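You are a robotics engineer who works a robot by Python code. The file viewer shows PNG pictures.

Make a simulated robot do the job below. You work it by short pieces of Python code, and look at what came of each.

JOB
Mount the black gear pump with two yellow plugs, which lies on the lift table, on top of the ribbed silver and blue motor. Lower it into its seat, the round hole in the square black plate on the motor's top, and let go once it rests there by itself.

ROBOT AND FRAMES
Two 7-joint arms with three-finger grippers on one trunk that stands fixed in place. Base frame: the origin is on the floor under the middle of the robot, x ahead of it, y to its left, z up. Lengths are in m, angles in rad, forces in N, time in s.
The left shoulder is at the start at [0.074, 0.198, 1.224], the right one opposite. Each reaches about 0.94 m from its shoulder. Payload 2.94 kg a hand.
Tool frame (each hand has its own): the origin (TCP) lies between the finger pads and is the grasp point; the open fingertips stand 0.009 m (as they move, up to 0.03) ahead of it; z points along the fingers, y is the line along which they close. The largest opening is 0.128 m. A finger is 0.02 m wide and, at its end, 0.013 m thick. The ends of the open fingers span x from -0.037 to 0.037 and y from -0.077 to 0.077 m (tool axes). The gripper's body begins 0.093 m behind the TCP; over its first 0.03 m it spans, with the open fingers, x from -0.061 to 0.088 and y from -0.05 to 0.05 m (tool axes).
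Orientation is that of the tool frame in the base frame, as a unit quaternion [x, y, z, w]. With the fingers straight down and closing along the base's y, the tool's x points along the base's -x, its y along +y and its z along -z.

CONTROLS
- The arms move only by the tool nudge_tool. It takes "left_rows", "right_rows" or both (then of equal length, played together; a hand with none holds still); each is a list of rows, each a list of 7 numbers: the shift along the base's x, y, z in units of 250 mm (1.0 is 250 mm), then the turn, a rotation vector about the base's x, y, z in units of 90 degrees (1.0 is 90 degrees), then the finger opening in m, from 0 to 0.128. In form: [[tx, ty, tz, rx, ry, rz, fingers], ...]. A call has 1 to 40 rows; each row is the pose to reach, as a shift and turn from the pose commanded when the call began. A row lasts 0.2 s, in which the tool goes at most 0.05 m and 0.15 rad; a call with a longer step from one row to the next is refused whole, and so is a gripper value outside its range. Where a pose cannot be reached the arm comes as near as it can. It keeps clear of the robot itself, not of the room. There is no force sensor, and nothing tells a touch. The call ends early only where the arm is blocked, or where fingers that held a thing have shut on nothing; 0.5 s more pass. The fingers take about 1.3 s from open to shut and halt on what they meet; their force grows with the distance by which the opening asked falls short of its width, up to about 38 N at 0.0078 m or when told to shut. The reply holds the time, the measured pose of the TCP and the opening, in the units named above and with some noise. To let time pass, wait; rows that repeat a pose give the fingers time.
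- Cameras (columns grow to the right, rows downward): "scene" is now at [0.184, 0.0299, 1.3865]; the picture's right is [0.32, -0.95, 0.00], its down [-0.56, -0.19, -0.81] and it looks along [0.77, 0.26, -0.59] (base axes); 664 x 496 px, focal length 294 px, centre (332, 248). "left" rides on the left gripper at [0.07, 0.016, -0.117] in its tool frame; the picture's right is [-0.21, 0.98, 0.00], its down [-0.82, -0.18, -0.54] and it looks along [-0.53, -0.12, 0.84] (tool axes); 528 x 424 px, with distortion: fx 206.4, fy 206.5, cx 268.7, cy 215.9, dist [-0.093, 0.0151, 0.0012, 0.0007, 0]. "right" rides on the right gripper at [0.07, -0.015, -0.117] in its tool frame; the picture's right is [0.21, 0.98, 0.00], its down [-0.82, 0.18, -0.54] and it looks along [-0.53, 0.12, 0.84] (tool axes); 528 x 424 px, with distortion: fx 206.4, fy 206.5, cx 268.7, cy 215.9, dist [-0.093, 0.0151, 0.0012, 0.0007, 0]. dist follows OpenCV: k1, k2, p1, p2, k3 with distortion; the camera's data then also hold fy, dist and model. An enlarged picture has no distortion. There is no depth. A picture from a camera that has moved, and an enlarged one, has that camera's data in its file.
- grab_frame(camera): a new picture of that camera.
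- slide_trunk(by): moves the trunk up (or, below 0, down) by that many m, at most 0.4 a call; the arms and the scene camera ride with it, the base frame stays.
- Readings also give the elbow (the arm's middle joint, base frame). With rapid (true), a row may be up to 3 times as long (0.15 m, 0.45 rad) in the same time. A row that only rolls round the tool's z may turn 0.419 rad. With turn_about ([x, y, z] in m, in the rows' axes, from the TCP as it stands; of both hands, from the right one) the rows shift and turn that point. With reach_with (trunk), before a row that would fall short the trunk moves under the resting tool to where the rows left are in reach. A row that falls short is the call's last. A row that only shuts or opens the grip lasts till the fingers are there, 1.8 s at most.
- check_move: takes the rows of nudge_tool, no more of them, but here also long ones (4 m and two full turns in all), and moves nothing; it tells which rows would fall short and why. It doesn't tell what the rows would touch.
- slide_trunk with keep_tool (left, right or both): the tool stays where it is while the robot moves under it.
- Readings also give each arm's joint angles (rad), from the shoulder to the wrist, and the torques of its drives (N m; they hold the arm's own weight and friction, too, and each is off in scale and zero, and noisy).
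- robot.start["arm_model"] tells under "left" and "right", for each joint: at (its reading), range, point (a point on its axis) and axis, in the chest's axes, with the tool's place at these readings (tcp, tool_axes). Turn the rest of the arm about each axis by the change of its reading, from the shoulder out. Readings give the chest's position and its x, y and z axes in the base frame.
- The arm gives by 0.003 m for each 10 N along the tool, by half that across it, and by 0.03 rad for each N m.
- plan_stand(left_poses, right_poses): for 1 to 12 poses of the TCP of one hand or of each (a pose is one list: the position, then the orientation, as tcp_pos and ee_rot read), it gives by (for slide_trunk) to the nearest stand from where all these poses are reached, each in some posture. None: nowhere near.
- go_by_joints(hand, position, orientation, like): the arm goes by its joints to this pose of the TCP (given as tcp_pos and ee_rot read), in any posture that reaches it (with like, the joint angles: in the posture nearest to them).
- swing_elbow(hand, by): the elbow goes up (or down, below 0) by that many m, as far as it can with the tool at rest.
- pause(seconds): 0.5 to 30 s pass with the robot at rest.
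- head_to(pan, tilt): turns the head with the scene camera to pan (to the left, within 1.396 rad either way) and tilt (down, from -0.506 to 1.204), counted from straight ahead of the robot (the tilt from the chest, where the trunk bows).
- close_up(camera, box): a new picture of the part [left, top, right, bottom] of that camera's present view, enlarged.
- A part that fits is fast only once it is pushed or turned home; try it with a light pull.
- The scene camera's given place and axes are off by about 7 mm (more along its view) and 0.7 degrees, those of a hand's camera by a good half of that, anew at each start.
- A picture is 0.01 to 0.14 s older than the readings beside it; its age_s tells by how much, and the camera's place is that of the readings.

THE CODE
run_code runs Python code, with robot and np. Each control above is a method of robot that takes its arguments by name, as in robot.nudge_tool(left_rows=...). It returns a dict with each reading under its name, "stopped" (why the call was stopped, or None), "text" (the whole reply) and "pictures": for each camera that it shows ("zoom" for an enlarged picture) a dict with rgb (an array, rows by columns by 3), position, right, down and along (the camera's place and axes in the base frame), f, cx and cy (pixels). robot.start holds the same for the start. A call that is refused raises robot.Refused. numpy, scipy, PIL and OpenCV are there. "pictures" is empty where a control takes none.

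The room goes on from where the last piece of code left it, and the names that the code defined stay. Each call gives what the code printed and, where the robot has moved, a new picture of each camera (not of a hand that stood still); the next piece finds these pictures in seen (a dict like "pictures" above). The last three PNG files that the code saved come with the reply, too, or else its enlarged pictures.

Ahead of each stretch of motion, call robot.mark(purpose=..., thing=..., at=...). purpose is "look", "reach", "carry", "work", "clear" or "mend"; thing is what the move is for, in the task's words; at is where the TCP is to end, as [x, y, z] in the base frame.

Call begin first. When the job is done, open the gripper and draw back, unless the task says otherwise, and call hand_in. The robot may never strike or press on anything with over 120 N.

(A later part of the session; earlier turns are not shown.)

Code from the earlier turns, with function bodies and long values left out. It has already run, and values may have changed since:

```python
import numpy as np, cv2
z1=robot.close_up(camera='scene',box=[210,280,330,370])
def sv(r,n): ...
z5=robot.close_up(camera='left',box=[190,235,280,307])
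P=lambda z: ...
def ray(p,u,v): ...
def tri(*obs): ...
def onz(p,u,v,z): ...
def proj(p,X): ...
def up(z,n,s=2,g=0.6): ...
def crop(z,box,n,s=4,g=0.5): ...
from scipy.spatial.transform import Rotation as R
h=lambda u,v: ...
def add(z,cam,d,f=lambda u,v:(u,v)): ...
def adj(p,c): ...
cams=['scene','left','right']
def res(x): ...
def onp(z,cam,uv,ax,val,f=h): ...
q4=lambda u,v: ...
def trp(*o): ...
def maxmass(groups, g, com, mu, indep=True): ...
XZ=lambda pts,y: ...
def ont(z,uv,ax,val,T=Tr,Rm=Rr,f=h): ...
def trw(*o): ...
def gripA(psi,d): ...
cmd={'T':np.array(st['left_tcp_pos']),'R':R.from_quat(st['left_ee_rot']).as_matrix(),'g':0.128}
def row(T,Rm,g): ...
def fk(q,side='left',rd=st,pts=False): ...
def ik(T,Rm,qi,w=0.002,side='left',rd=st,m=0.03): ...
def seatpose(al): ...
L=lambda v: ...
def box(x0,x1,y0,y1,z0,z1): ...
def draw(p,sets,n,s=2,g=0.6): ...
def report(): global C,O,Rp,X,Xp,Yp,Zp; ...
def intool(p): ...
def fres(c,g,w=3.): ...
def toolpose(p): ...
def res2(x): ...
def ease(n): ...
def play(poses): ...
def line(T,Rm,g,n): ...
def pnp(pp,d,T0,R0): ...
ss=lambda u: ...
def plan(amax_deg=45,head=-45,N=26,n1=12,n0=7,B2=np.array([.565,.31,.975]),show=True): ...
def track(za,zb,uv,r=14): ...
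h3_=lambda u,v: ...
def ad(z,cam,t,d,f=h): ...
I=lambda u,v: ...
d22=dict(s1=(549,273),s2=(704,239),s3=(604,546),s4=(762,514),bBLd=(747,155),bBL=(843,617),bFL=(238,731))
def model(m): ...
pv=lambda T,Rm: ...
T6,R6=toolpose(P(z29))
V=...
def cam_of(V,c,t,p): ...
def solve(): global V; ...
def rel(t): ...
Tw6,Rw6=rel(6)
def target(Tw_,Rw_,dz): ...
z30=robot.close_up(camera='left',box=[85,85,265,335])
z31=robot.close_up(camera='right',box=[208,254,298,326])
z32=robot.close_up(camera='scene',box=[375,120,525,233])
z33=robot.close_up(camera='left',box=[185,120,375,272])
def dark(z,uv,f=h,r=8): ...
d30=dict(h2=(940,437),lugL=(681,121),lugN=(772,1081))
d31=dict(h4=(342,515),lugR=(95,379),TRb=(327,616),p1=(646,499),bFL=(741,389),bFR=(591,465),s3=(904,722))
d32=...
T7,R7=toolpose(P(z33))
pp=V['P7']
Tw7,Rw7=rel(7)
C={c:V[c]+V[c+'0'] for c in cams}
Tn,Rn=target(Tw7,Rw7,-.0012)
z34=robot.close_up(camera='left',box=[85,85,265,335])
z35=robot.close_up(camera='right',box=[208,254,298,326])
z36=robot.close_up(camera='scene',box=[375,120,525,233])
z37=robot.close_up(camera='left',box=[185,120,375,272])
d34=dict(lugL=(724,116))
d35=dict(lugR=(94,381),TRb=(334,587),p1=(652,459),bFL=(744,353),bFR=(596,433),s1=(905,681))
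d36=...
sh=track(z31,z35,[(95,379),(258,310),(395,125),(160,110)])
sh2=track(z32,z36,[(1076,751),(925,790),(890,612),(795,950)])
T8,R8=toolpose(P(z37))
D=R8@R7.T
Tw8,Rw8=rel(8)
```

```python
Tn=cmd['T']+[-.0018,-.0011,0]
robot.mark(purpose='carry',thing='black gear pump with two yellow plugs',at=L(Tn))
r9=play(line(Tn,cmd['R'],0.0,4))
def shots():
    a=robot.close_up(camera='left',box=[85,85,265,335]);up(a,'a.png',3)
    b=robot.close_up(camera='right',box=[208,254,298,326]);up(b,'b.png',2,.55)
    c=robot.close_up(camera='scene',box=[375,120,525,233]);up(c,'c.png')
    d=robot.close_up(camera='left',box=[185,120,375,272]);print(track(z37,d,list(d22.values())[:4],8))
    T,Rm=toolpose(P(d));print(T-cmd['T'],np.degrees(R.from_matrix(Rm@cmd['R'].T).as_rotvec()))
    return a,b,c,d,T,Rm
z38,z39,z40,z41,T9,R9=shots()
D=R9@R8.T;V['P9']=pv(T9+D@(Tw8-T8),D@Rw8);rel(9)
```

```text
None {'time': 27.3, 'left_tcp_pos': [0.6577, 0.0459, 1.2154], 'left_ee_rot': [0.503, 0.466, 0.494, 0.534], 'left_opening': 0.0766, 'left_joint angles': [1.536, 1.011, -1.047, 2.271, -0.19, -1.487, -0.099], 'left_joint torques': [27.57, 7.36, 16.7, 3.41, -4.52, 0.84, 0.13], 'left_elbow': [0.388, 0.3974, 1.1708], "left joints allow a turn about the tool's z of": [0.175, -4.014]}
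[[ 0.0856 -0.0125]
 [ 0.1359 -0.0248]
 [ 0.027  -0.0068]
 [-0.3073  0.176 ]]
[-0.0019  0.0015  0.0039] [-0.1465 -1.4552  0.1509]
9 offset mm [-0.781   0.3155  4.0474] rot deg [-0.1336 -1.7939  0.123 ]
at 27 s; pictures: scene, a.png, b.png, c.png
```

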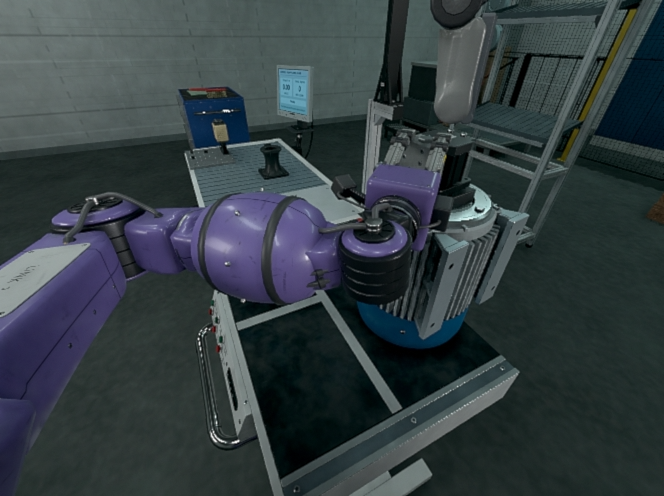

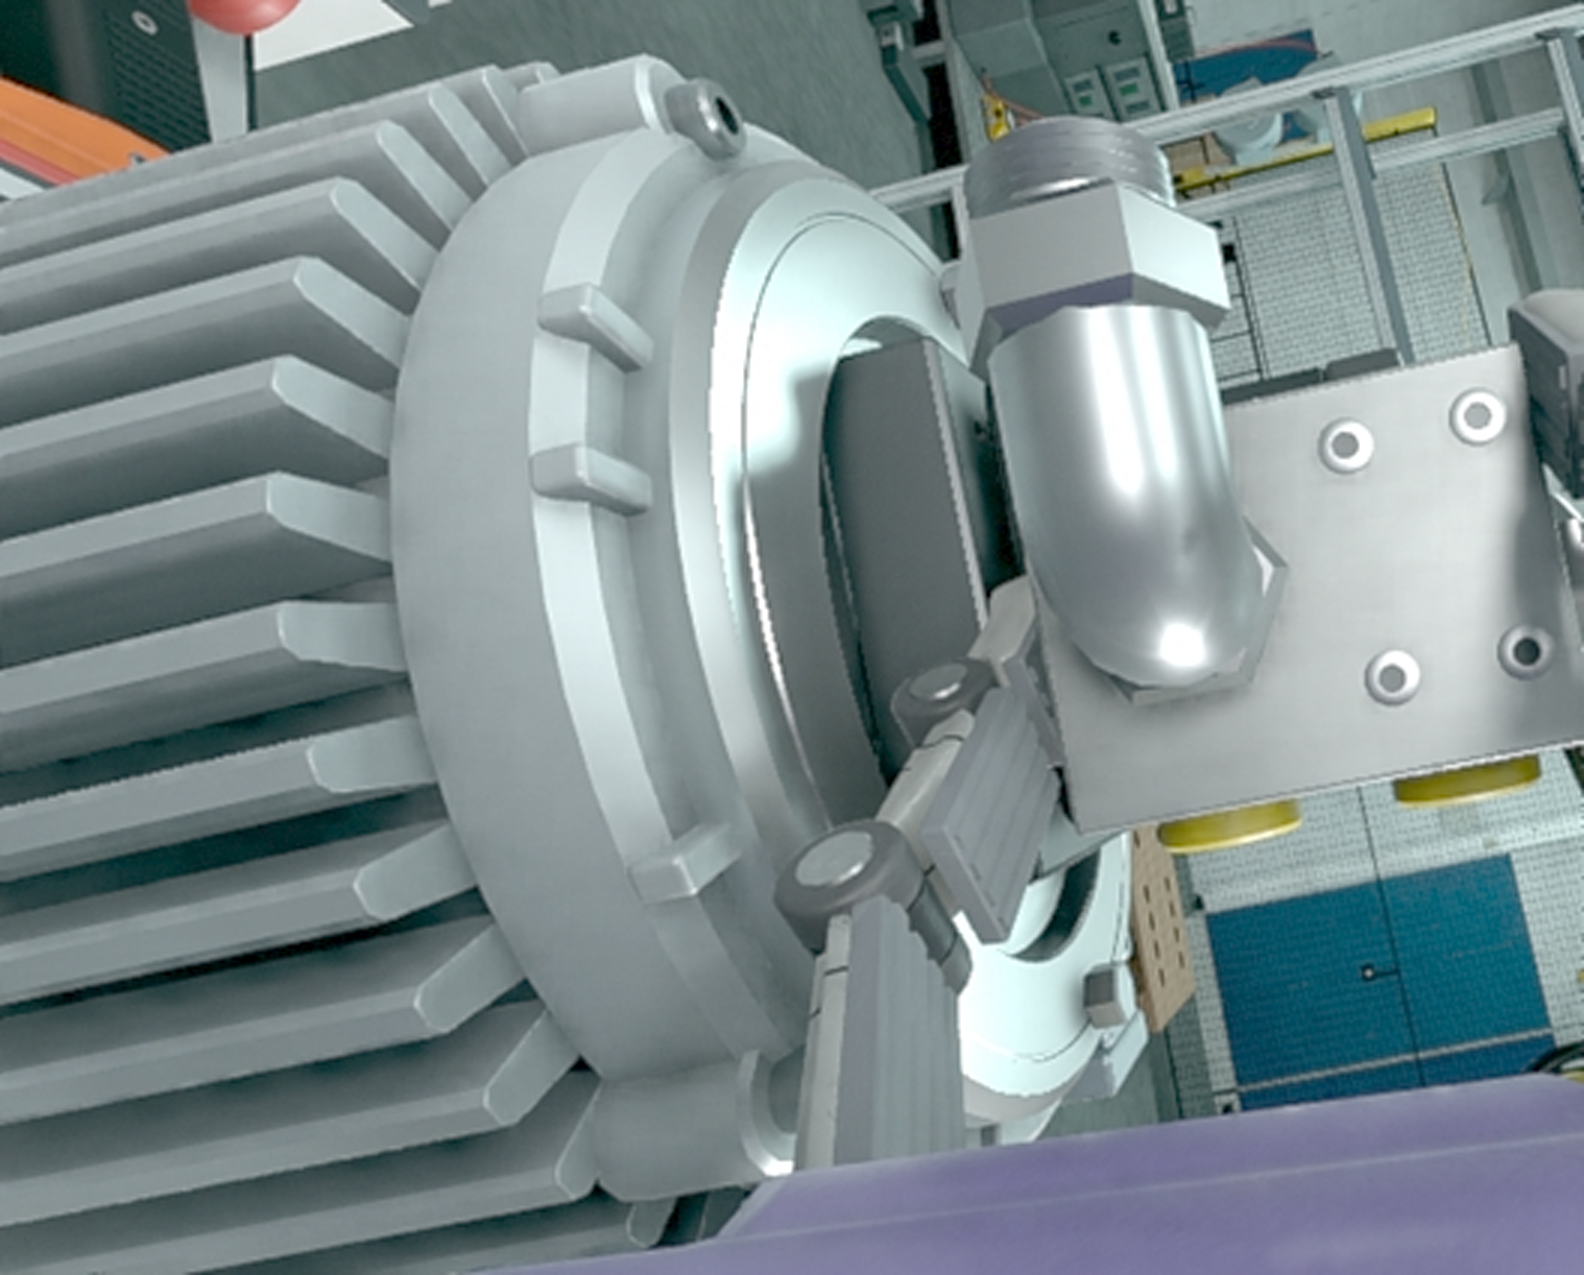

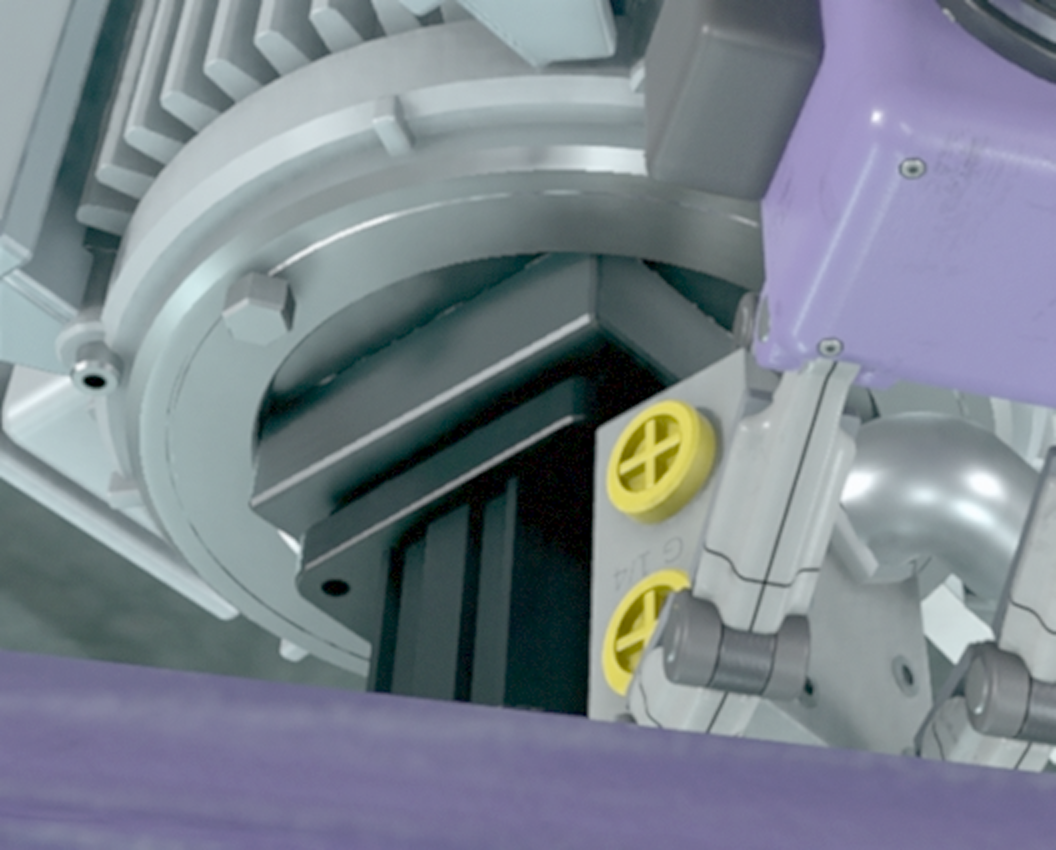

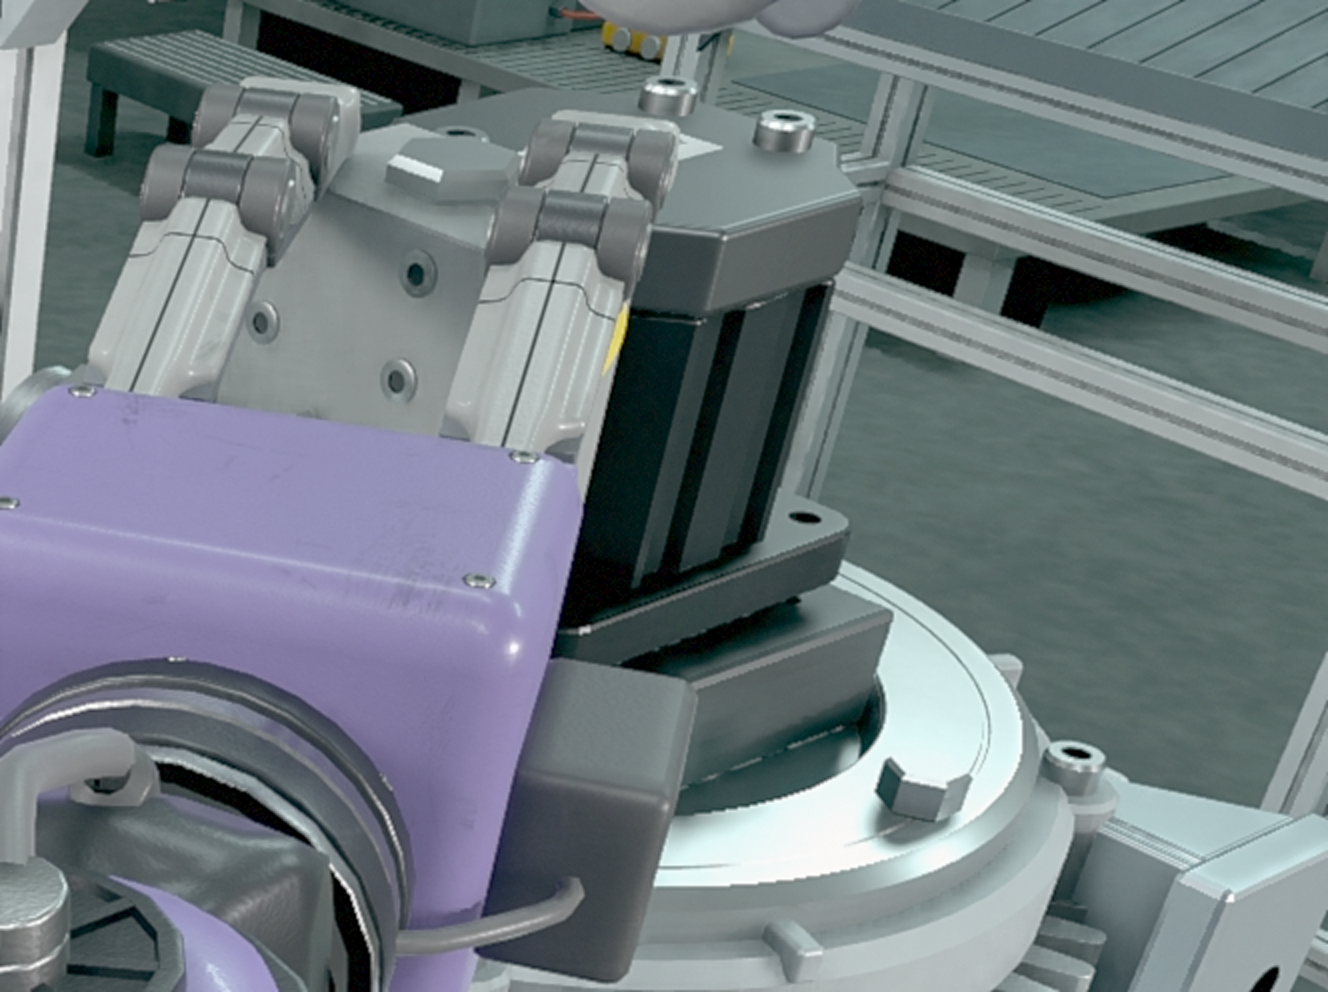

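```python
Tn=cmd['T']+[-.0017,-.0012,.0015]
robot.mark(purpose='carry',thing='black gear pump with two yellow plugs',at=L(Tn))
r10=play(line(Tn,cmd['R'],0.0,4))
z42,z43,z44,z45,T10,R10=shots()
print(track(z35,z43,[d35['TRb'],d35['p1'],d35['lugR']]),track(z36,z44,[d36['TRb'],d36['s4'],d36['lugR']]))
```

```text
None {'time': 28.2, 'left_tcp_pos': [0.6577, 0.0439, 1.2131], 'left_ee_rot': [0.51, 0.472, 0.488, 0.528], 'left_opening': 0.0766, 'left_joint angles': [1.543, 1.009, -1.04, 2.276, -0.155, -1.497, -0.108], 'left_joint torques': [32.31, 8.27, 20.37, 4.77, -6.64, 1.27, 0.18], 'left_elbow': [0.3878, 0.3969, 1.1722], "left joints allow a turn about the tool's z of": [0.175, -4.014]}
[[-0.2667 -0.0515]
 [-0.2291 -0.0455]
 [-0.2714 -0.0923]
 [ 0.2249  0.119 ]]
[0.0001 0.0019 0.001 ] [-0.0398 -0.0068  0.2159]
[[  1.702  -22.9972]
 [ -2.5482 -18.825 ]
 [  0.347   -1.2443]] [[-1.3248 21.2966]
 [ 3.8516 15.4163]
 [ 2.5842 -1.7842]]
at 28 s; pictures: scene, a.png, b.png, c.png
```

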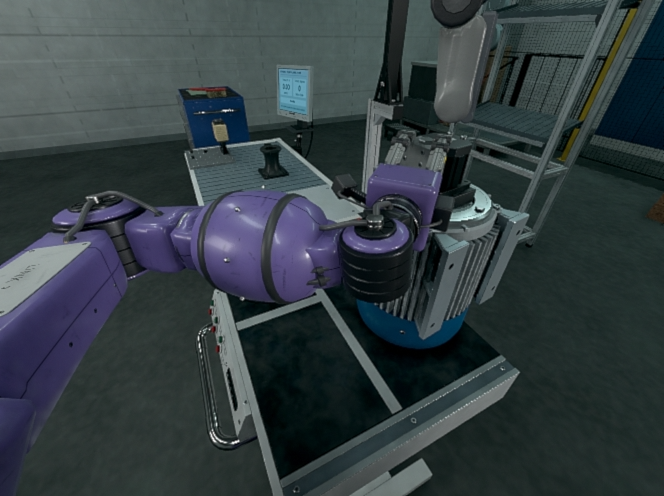

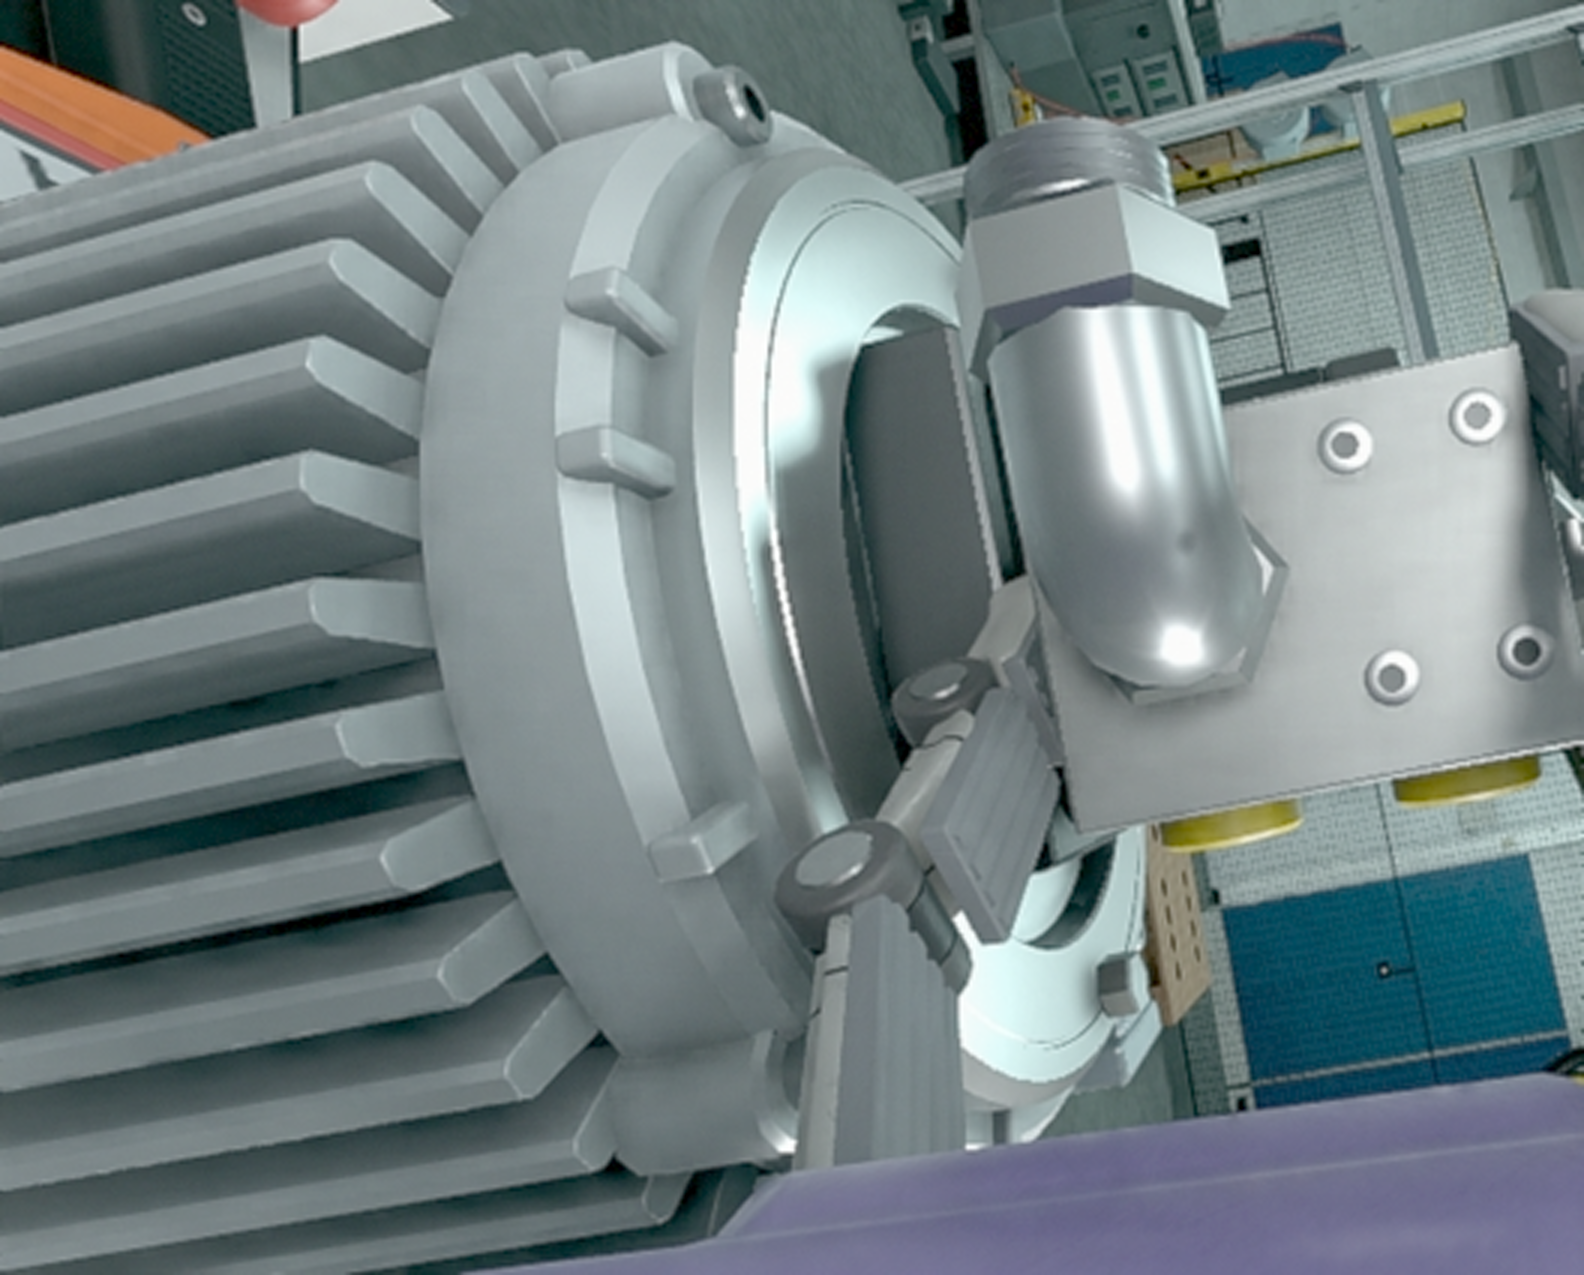

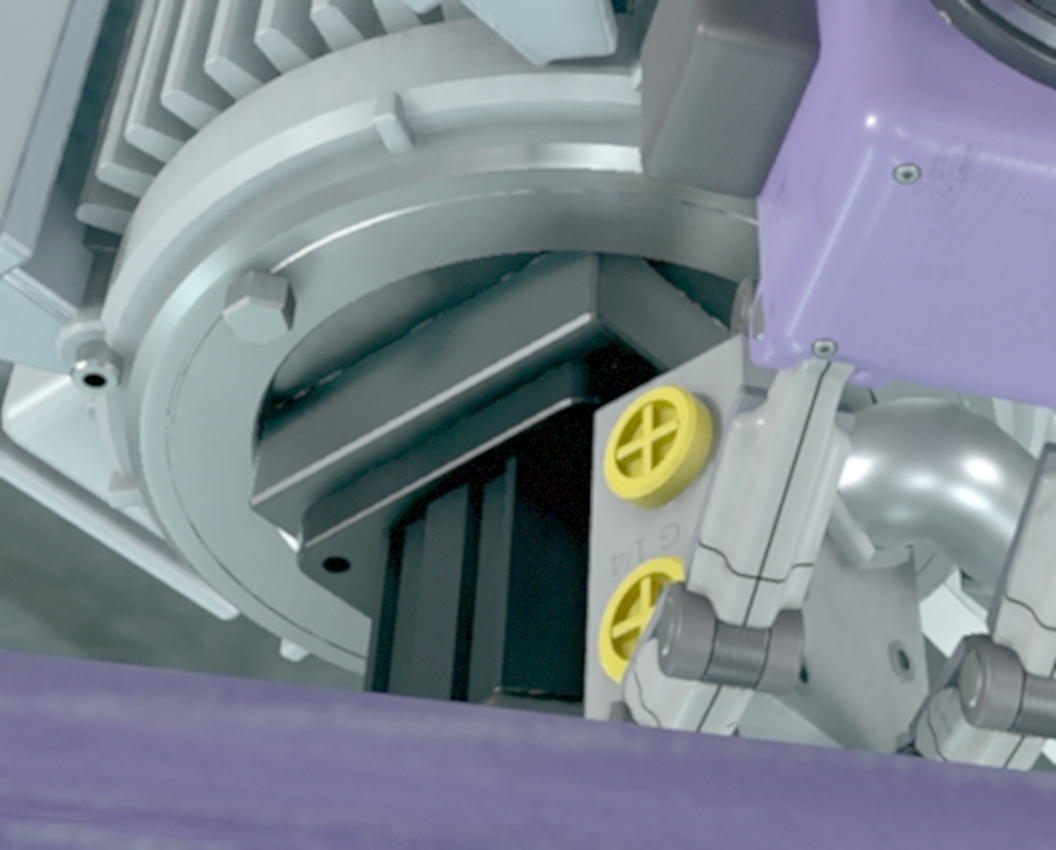

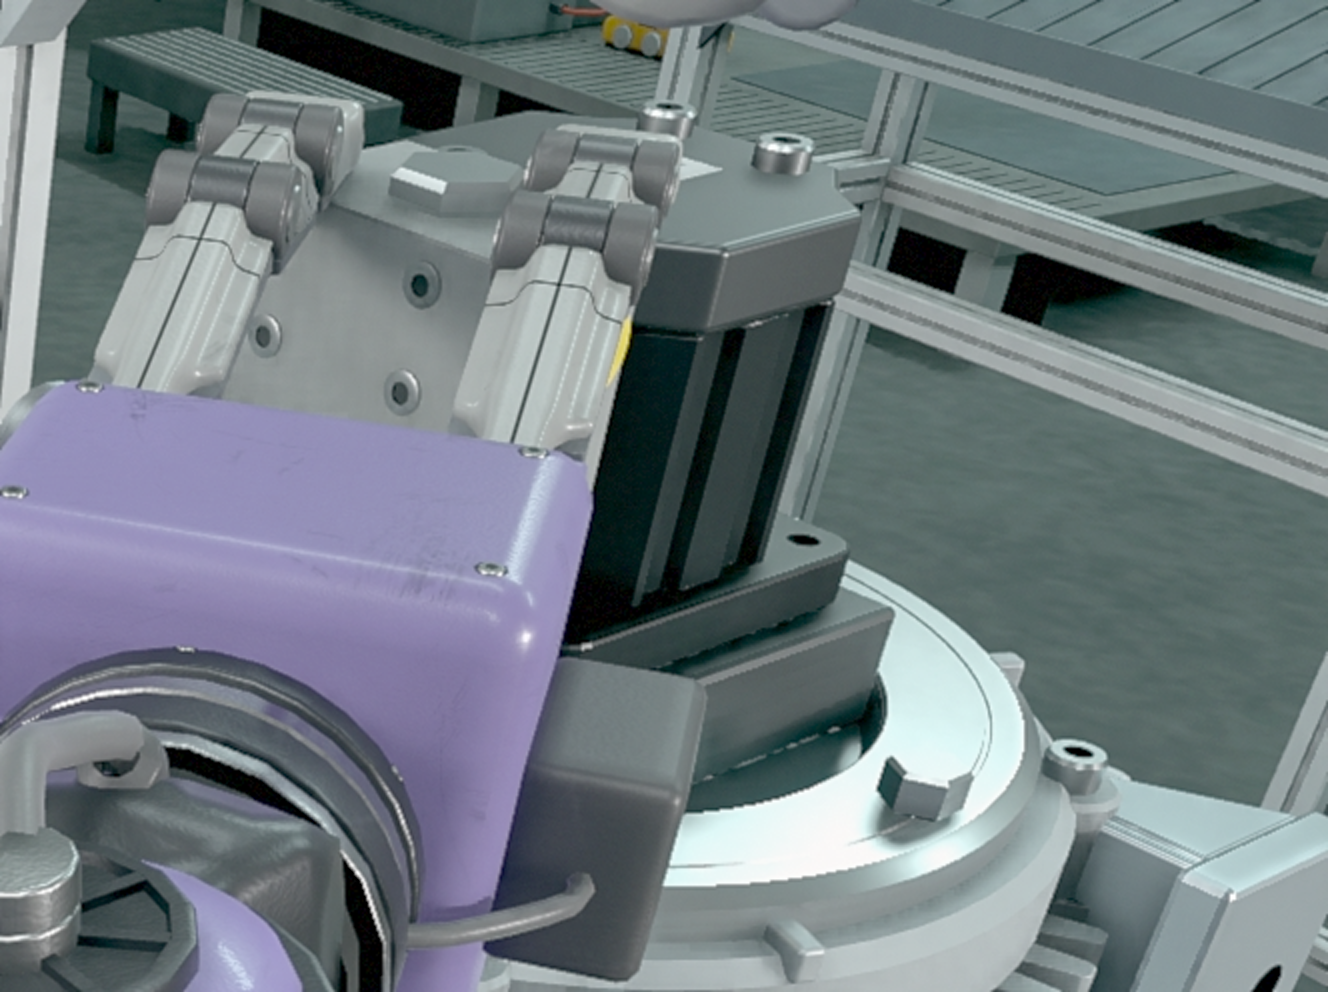

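```python
d42=dict(lugL=(753,102))
d43=dict(lugR=(94.5,380),h4=(342,515),TRb=(336,564),p1=(650,441),bFL=(741,335),bFR=(595,413),s1=(903,661))
d44=dict(TRb=(803,540),lugR=(1078,751),h4=(789,596),s4=(420,285),s1=(263,335),s3=(400,393),cBR=(860,213),cBL=(724,252),cFL=(704,336),cFR=(834,302))
V['P10']=pv(V['seat'][:3],seatpose(V['seat'][3]));V.pop('P9')
ad(z42,'left',10,d42,h3_);ad(z45,'left',10,d22);ad(z43,'right',10,d43);ad(z44,'scene',10,d44)
solve();rel(8);rel(10)
for n,p in dict(tip=(0,-.0383-.013,.025),k1=(0,-.0383-.020,-.003),k2=(0,-.0383-.022,-.038)).items(): print(n,T10+R10@p-V['seat'][:3])
print(V['lugN']-V['seat'][:3])
for d in([-.07,0,.005],[-.075,.0,.01],[-.085,0,.02]):
    print(robot.check_move(left_rows=[row(cmd['T']+d,cmd['R'],.095)])['text'])
```

```text
rms 0.6632564959302923 [(('lugL', 'left', 0), array([-2.4,  0.7]))]
8 offset mm [1.3926 0.7936 4.4165] rot deg [-0.0818 -1.394   0.0582]
10 offset mm [-0.8651  0.2194  0.1364] rot deg [-0.0464 -0.2885  0.459 ]
tip [-0.0533  0.0307  0.004 ]
k1 [-0.081   0.0329 -0.0039]
k2 [-0.1158  0.0356 -0.0071]
[-0.1145  0.0023 -0.0219]
every row is in reach
every row is in reach
every row is in reach
at 28 s; pictures: scene
```

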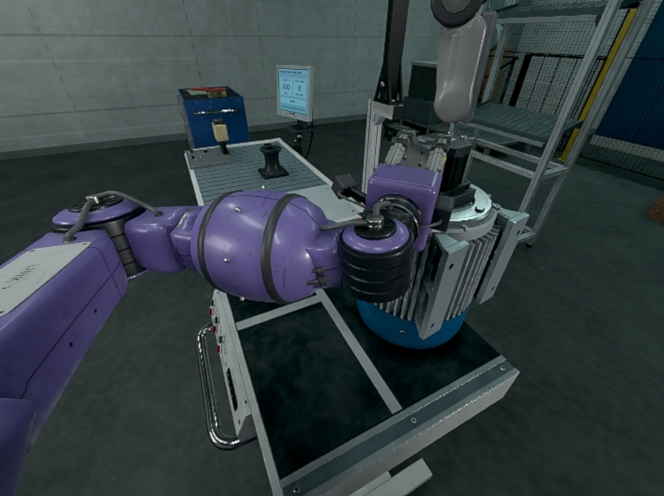

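```python
Tk,Rk=cmd['T'].copy(),cmd['R'].copy()
Rl=R.from_rotvec(Rk[:,0]*np.radians(1.3)).as_matrix()@Rk;Tl=Tk+[.001,.0007,-.0045];print(Rk[:,2],Rl[:,2])
robot.mark(purpose='carry',thing='black gear pump with two yellow plugs',at=L(Tl))
r11=play(line(Tl,Rl,0.0,3))
robot.mark(purpose='clear',thing='black gear pump with two yellow plugs',at=L(Tl+[0,0,.003]))
r12=play([(Tl,Rl,0.086),(Tl+[0,0,.0015],Rl,0.094),(Tl+[0,0,.003],Rl,0.094)])
z46,z47,z48,z49,T12,R12=shots()
print(track(z43,z47,[d43['TRb'],d43['p1'],d43['lugR']]),track(z44,z48,[d44['TRb'],d44['s4'],d44['lugR']]))
```

```text
[ 0.9962 -0.0809  0.0327] [ 0.9967 -0.081   0.01  ]
None {'time': 29.2, 'left_tcp_pos': [0.6581, 0.0436, 1.2132], 'left_ee_rot': [0.511, 0.475, 0.487, 0.525], 'left_opening': 0.0766, 'left_joint angles': [1.543, 1.005, -1.037, 2.272, -0.145, -1.499, -0.113], 'left_joint torques': [28.36, 7.59, 16.68, 4.59, -4.38, 1.37, 0.17], 'left_elbow': [0.3906, 0.396, 1.1744], "left joints allow a turn about the tool's z of": [0.175, -4.014]}
None {'time': 31.0, 'left_tcp_pos': [0.6568, 0.043, 1.2115], 'left_ee_rot': [0.517, 0.478, 0.48, 0.523], 'left_opening': 0.0935, 'left_joint angles': [1.543, 1.007, -1.026, 2.274, -0.119, -1.494, -0.119], 'left_joint torques': [20.43, 7.25, 11.06, 1.09, -1.69, 0.29, -0.15], 'left_elbow': [0.3904, 0.3945, 1.1717], "left joints allow a turn about the tool's z of": [0.175, -4.014]}
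[[  5.0504 -11.0279]
 [  5.7425  -9.7131]
 [  1.9524 -10.4755]
 [  2.934   -8.4806]]
[-0.0009  0.0001  0.0007] [-0.0702  0.1098 -0.0857]
[[ 1.0478 -0.9105]
 [-4.2469  3.7821]
 [ 1.2962  1.4588]] [[-3.6062  5.3886]
 [ 3.4597  0.8715]
 [-4.5953  1.9298]]
at 31 s; pictures: scene, left, a.png, b.png, c.png
```

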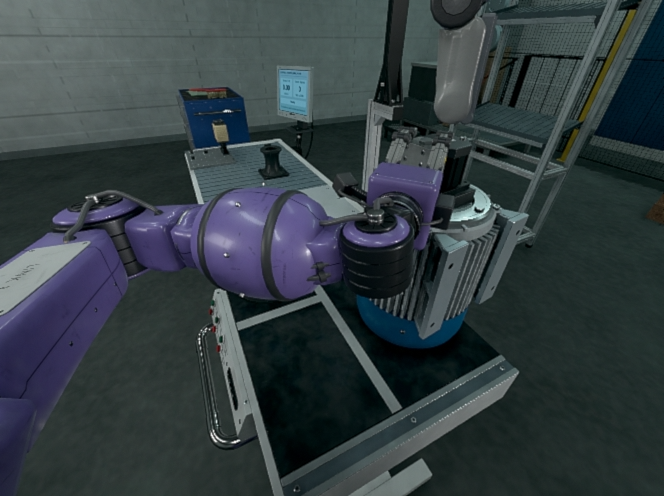

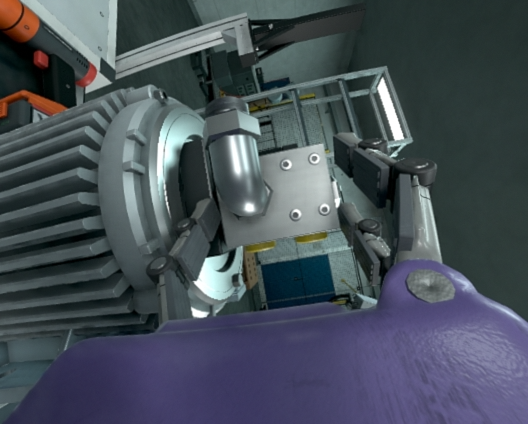

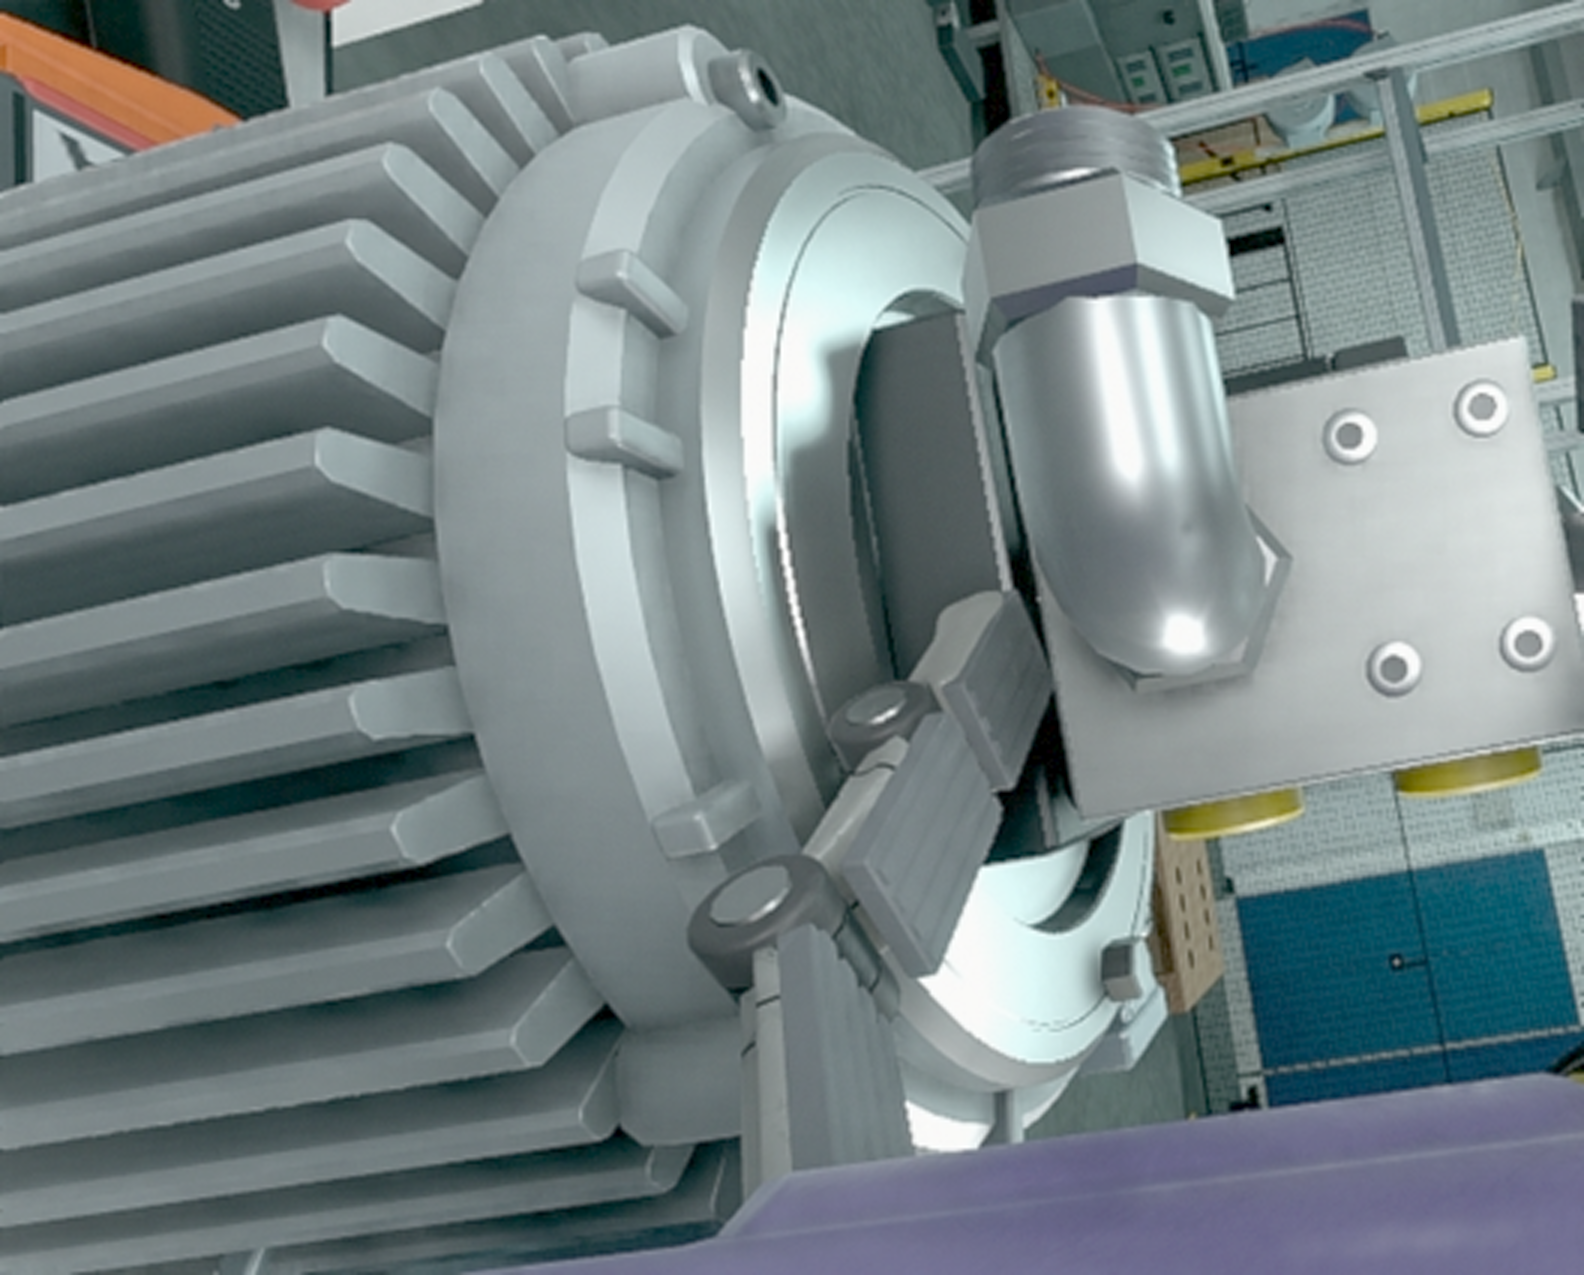

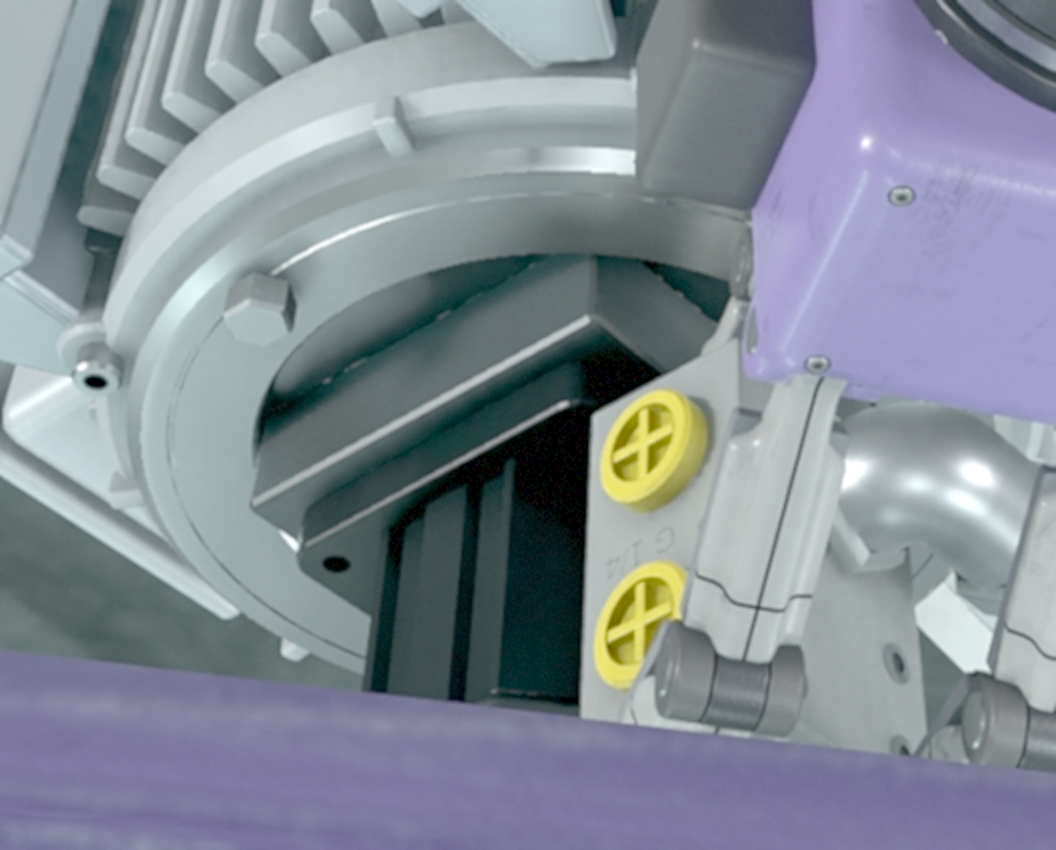

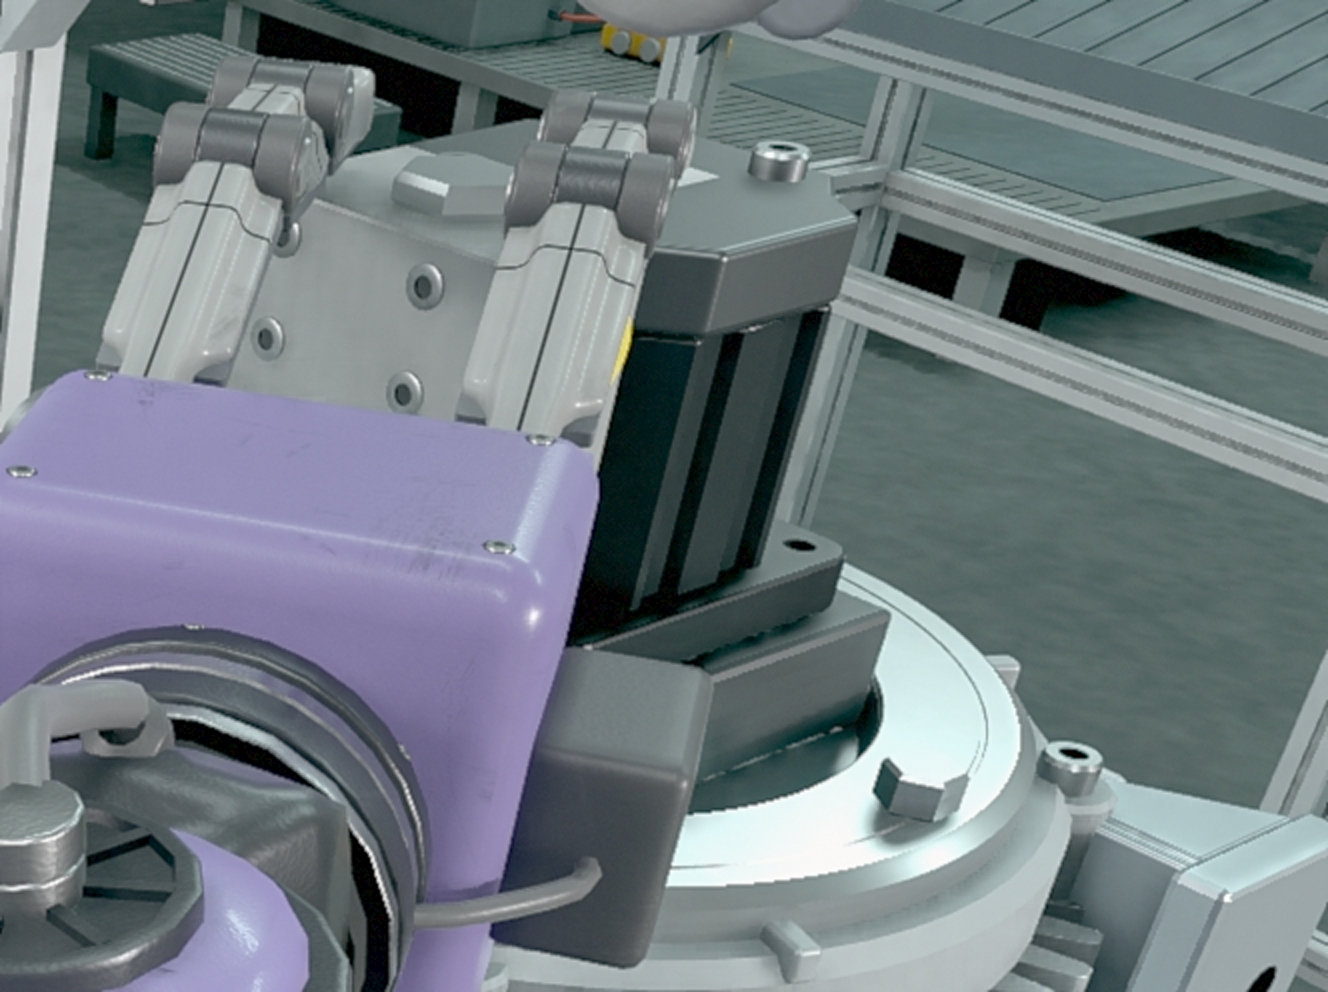

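```python
T0_,R0_=cmd['T'].copy(),cmd['R'].copy();bk=-R0_[:,2]*[1,1,0]
N=15;poses=[]
for i in range(1,N+1):
    a=ss(i/9);b=ss((i-6)/(N-6))
    poses.append((T0_+a*(0.085*bk+[0,0,.002])+b*np.array([-.03,.08,.015]),R.from_euler('z',-38*b,degrees=True).as_matrix()@R0_,0.094 if i<9 else 0.128))
txt=robot.check_move(left_rows=[row(*p) for p in poses])['text'];print(txt,poses[-1][0])
if txt.startswith('every'):
    robot.mark(purpose='clear',thing='black gear pump with two yellow plugs',at=L(poses[-1][0]))
    r13=play(poses)
    z50=robot.close_up(camera='scene',box=[365,120,515,233]);up(z50,'c.png')
    z51=robot.close_up(camera='right',box=[208,254,298,326]);up(z51,'b.png',2,.55)
    u,v=proj(robot.grab_frame(camera='left')['pictures']['left'],V['seat'][:3]+[0,0,.02])[0];print(u,v)
    try:
        z52=robot.close_up(camera='left',box=[max(0,int(u-90)),max(0,int(v-70)),int(u+90),int(v+75)]);up(z52,'a.png')
    except Exception as ex: print(ex)
```

```text
left hand would fall short: row 8, 9, 10, 11, 12, 13, 14, 15 (row 8: joint 4 at its end (1 is at the shoulder); short by 0.011 m and 0.052 rad; another posture of the arm reaches the last pose; with reach_with the robot looks for a place from which the rows are in reach) [0.5417 0.1302 1.2288]
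at 31 s; pictures: scene
```

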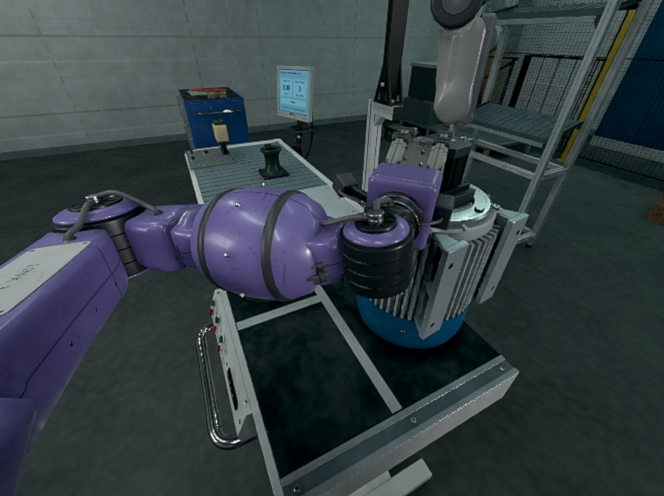

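```python
N=14;poses=[];S=V['seat'][:3];Rf=seatpose(V['seat'][3])
A0=T0_;A1=T0_+0.055*bk+[0,0.008,.002];A2=np.array([.545,.165,T0_[2]+.006])
boxes=[(.0162,.0926,.046,.0855,-.0137,.049),(.0926,.0985,.052,.079,.002,.03),(0,.0125,-.046,.046,-.046,.046),(0,.088,-.04,.04,-.041,.041),(.020,.056,.085,.128,-.056,.032),(-.03,0,-.053,.053,-.053,.053)]
for u in ease(N):
    T=(1-u)**2*A0+2*u*(1-u)*A1+u*u*A2;Rm=R.from_euler('z',-45*u,degrees=True).as_matrix()@R0_;g=0.094 if u<.75 else .128
    poses.append((T,Rm,g))
    fp=np.array([(x,g/2,z) for x in(-.037,-.027,-.017,.017,.027,.037) for z in np.linspace(-.04,.022,9)]+[(x,-g/2-t,z) for x in(-.01,.01) for t in(0,.013) for z in np.linspace(-.04,.022,9)]+[(x,y,-.093) for x in np.linspace(-.06,.088,9) for y in(-.04,-.02,0)])
    pp=(T+fp@Rm.T-S)@Rf
    dd=[np.linalg.norm(np.maximum(0,np.maximum(np.array(b[::2])-pp,pp-np.array(b[1::2]))),axis=1).min() for b in boxes]
    print(round(u,2),np.round(np.array(dd)*1000,1),round(np.linalg.norm(T-.238*Rm[:,2]-[.074,.198,1.224]),3))
txt=robot.check_move(left_rows=[row(*p) for p in poses])['text'];print(txt)
```

```text
0.01 [ 6.4  0.8 12.5 12.7 15.   5.4] 0.369
0.06 [ 6.6  0.9 16.7 16.2 14.7  9.6] 0.362
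0.12 [ 7.   4.5 23.6 23.6 14.4 16.5] 0.353
0.2 [ 7.4  8.3 33.2 34.5 13.9 26. ] 0.342
0.29 [ 8.2 15.8 45.5 48.3 13.5 38.3] 0.331
0.39 [19.3 29.5 60.3 64.6 12.9 53.2] 0.322
0.5 [36.7 46.  77.3 82.8 12.3 70.2] 0.316
0.61 [ 56.2  64.3  95.9 101.9  18.4  88.8] 0.314
0.71 [ 76.   83.5 115.1 121.1  35.  108.1] 0.317
0.8 [ 96.8 103.8 133.6 139.6  58.2 126.2] 0.324
0.88 [112.2 119.3 149.5 155.5  72.4 142.2] 0.333
0.94 [124.6 131.9 162.6 168.6  84.6 155.3] 0.341
0.99 [132.7 140.4 171.4 177.1  93.  164.1] 0.348
1.0 [135.7 143.6 174.6 180.   96.  167.4] 0.35
every row is in reach
at 31 s; pictures: scene
```

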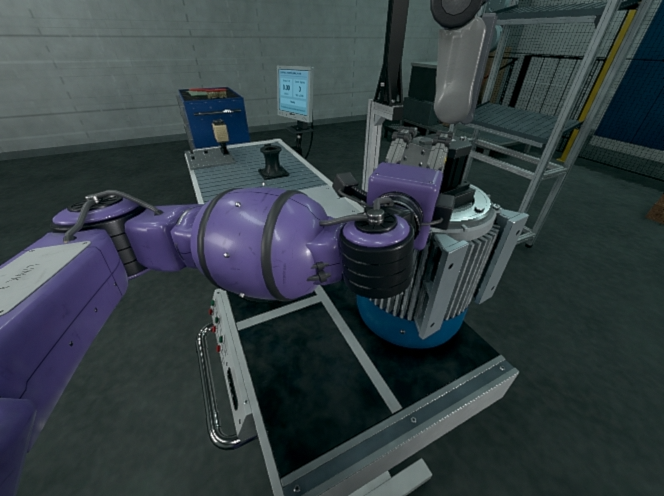

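```python
poses=[(T+[0,0,.0012],Rm,g) for T,Rm,g in poses]
robot.mark(purpose='clear',thing='black gear pump with two yellow plugs',at=L(poses[-1][0]))
r13=play(poses)
z50=robot.close_up(camera='scene',box=[365,120,515,233]);up(z50,'c.png')
z51=robot.close_up(camera='right',box=[208,254,298,326]);up(z51,'b.png',2,.55)
u,v=proj(robot.grab_frame(camera='left')['pictures']['left'],V['seat'][:3]+[0,0,.02])[0];print(u,v)
z52=robot.close_up(camera='left',box=[max(0,int(u-80)),max(0,int(v-70)),int(u+80),int(v+58)]);up(z52,'a.png')
```

```text
None {'time': 34.2, 'left_tcp_pos': [0.546, 0.1647, 1.219], 'left_ee_rot': [0.662, 0.241, 0.244, 0.667], 'left_opening': 0.1278, 'left_joint angles': [0.503, 2.0, -0.309, 2.274, -1.705, -0.476, 1.834], 'left_joint torques': [10.58, 14.89, 10.09, -2.68, 0.24, -1.86, -0.2], 'left_elbow': [0.1492, 0.5282, 1.3559], "left joints allow a turn about the tool's z of": [4.712, -1.222]}
235.7184042613728 113.72328616667755
at 34 s; pictures: scene, left, c.png, b.png, a.png
```

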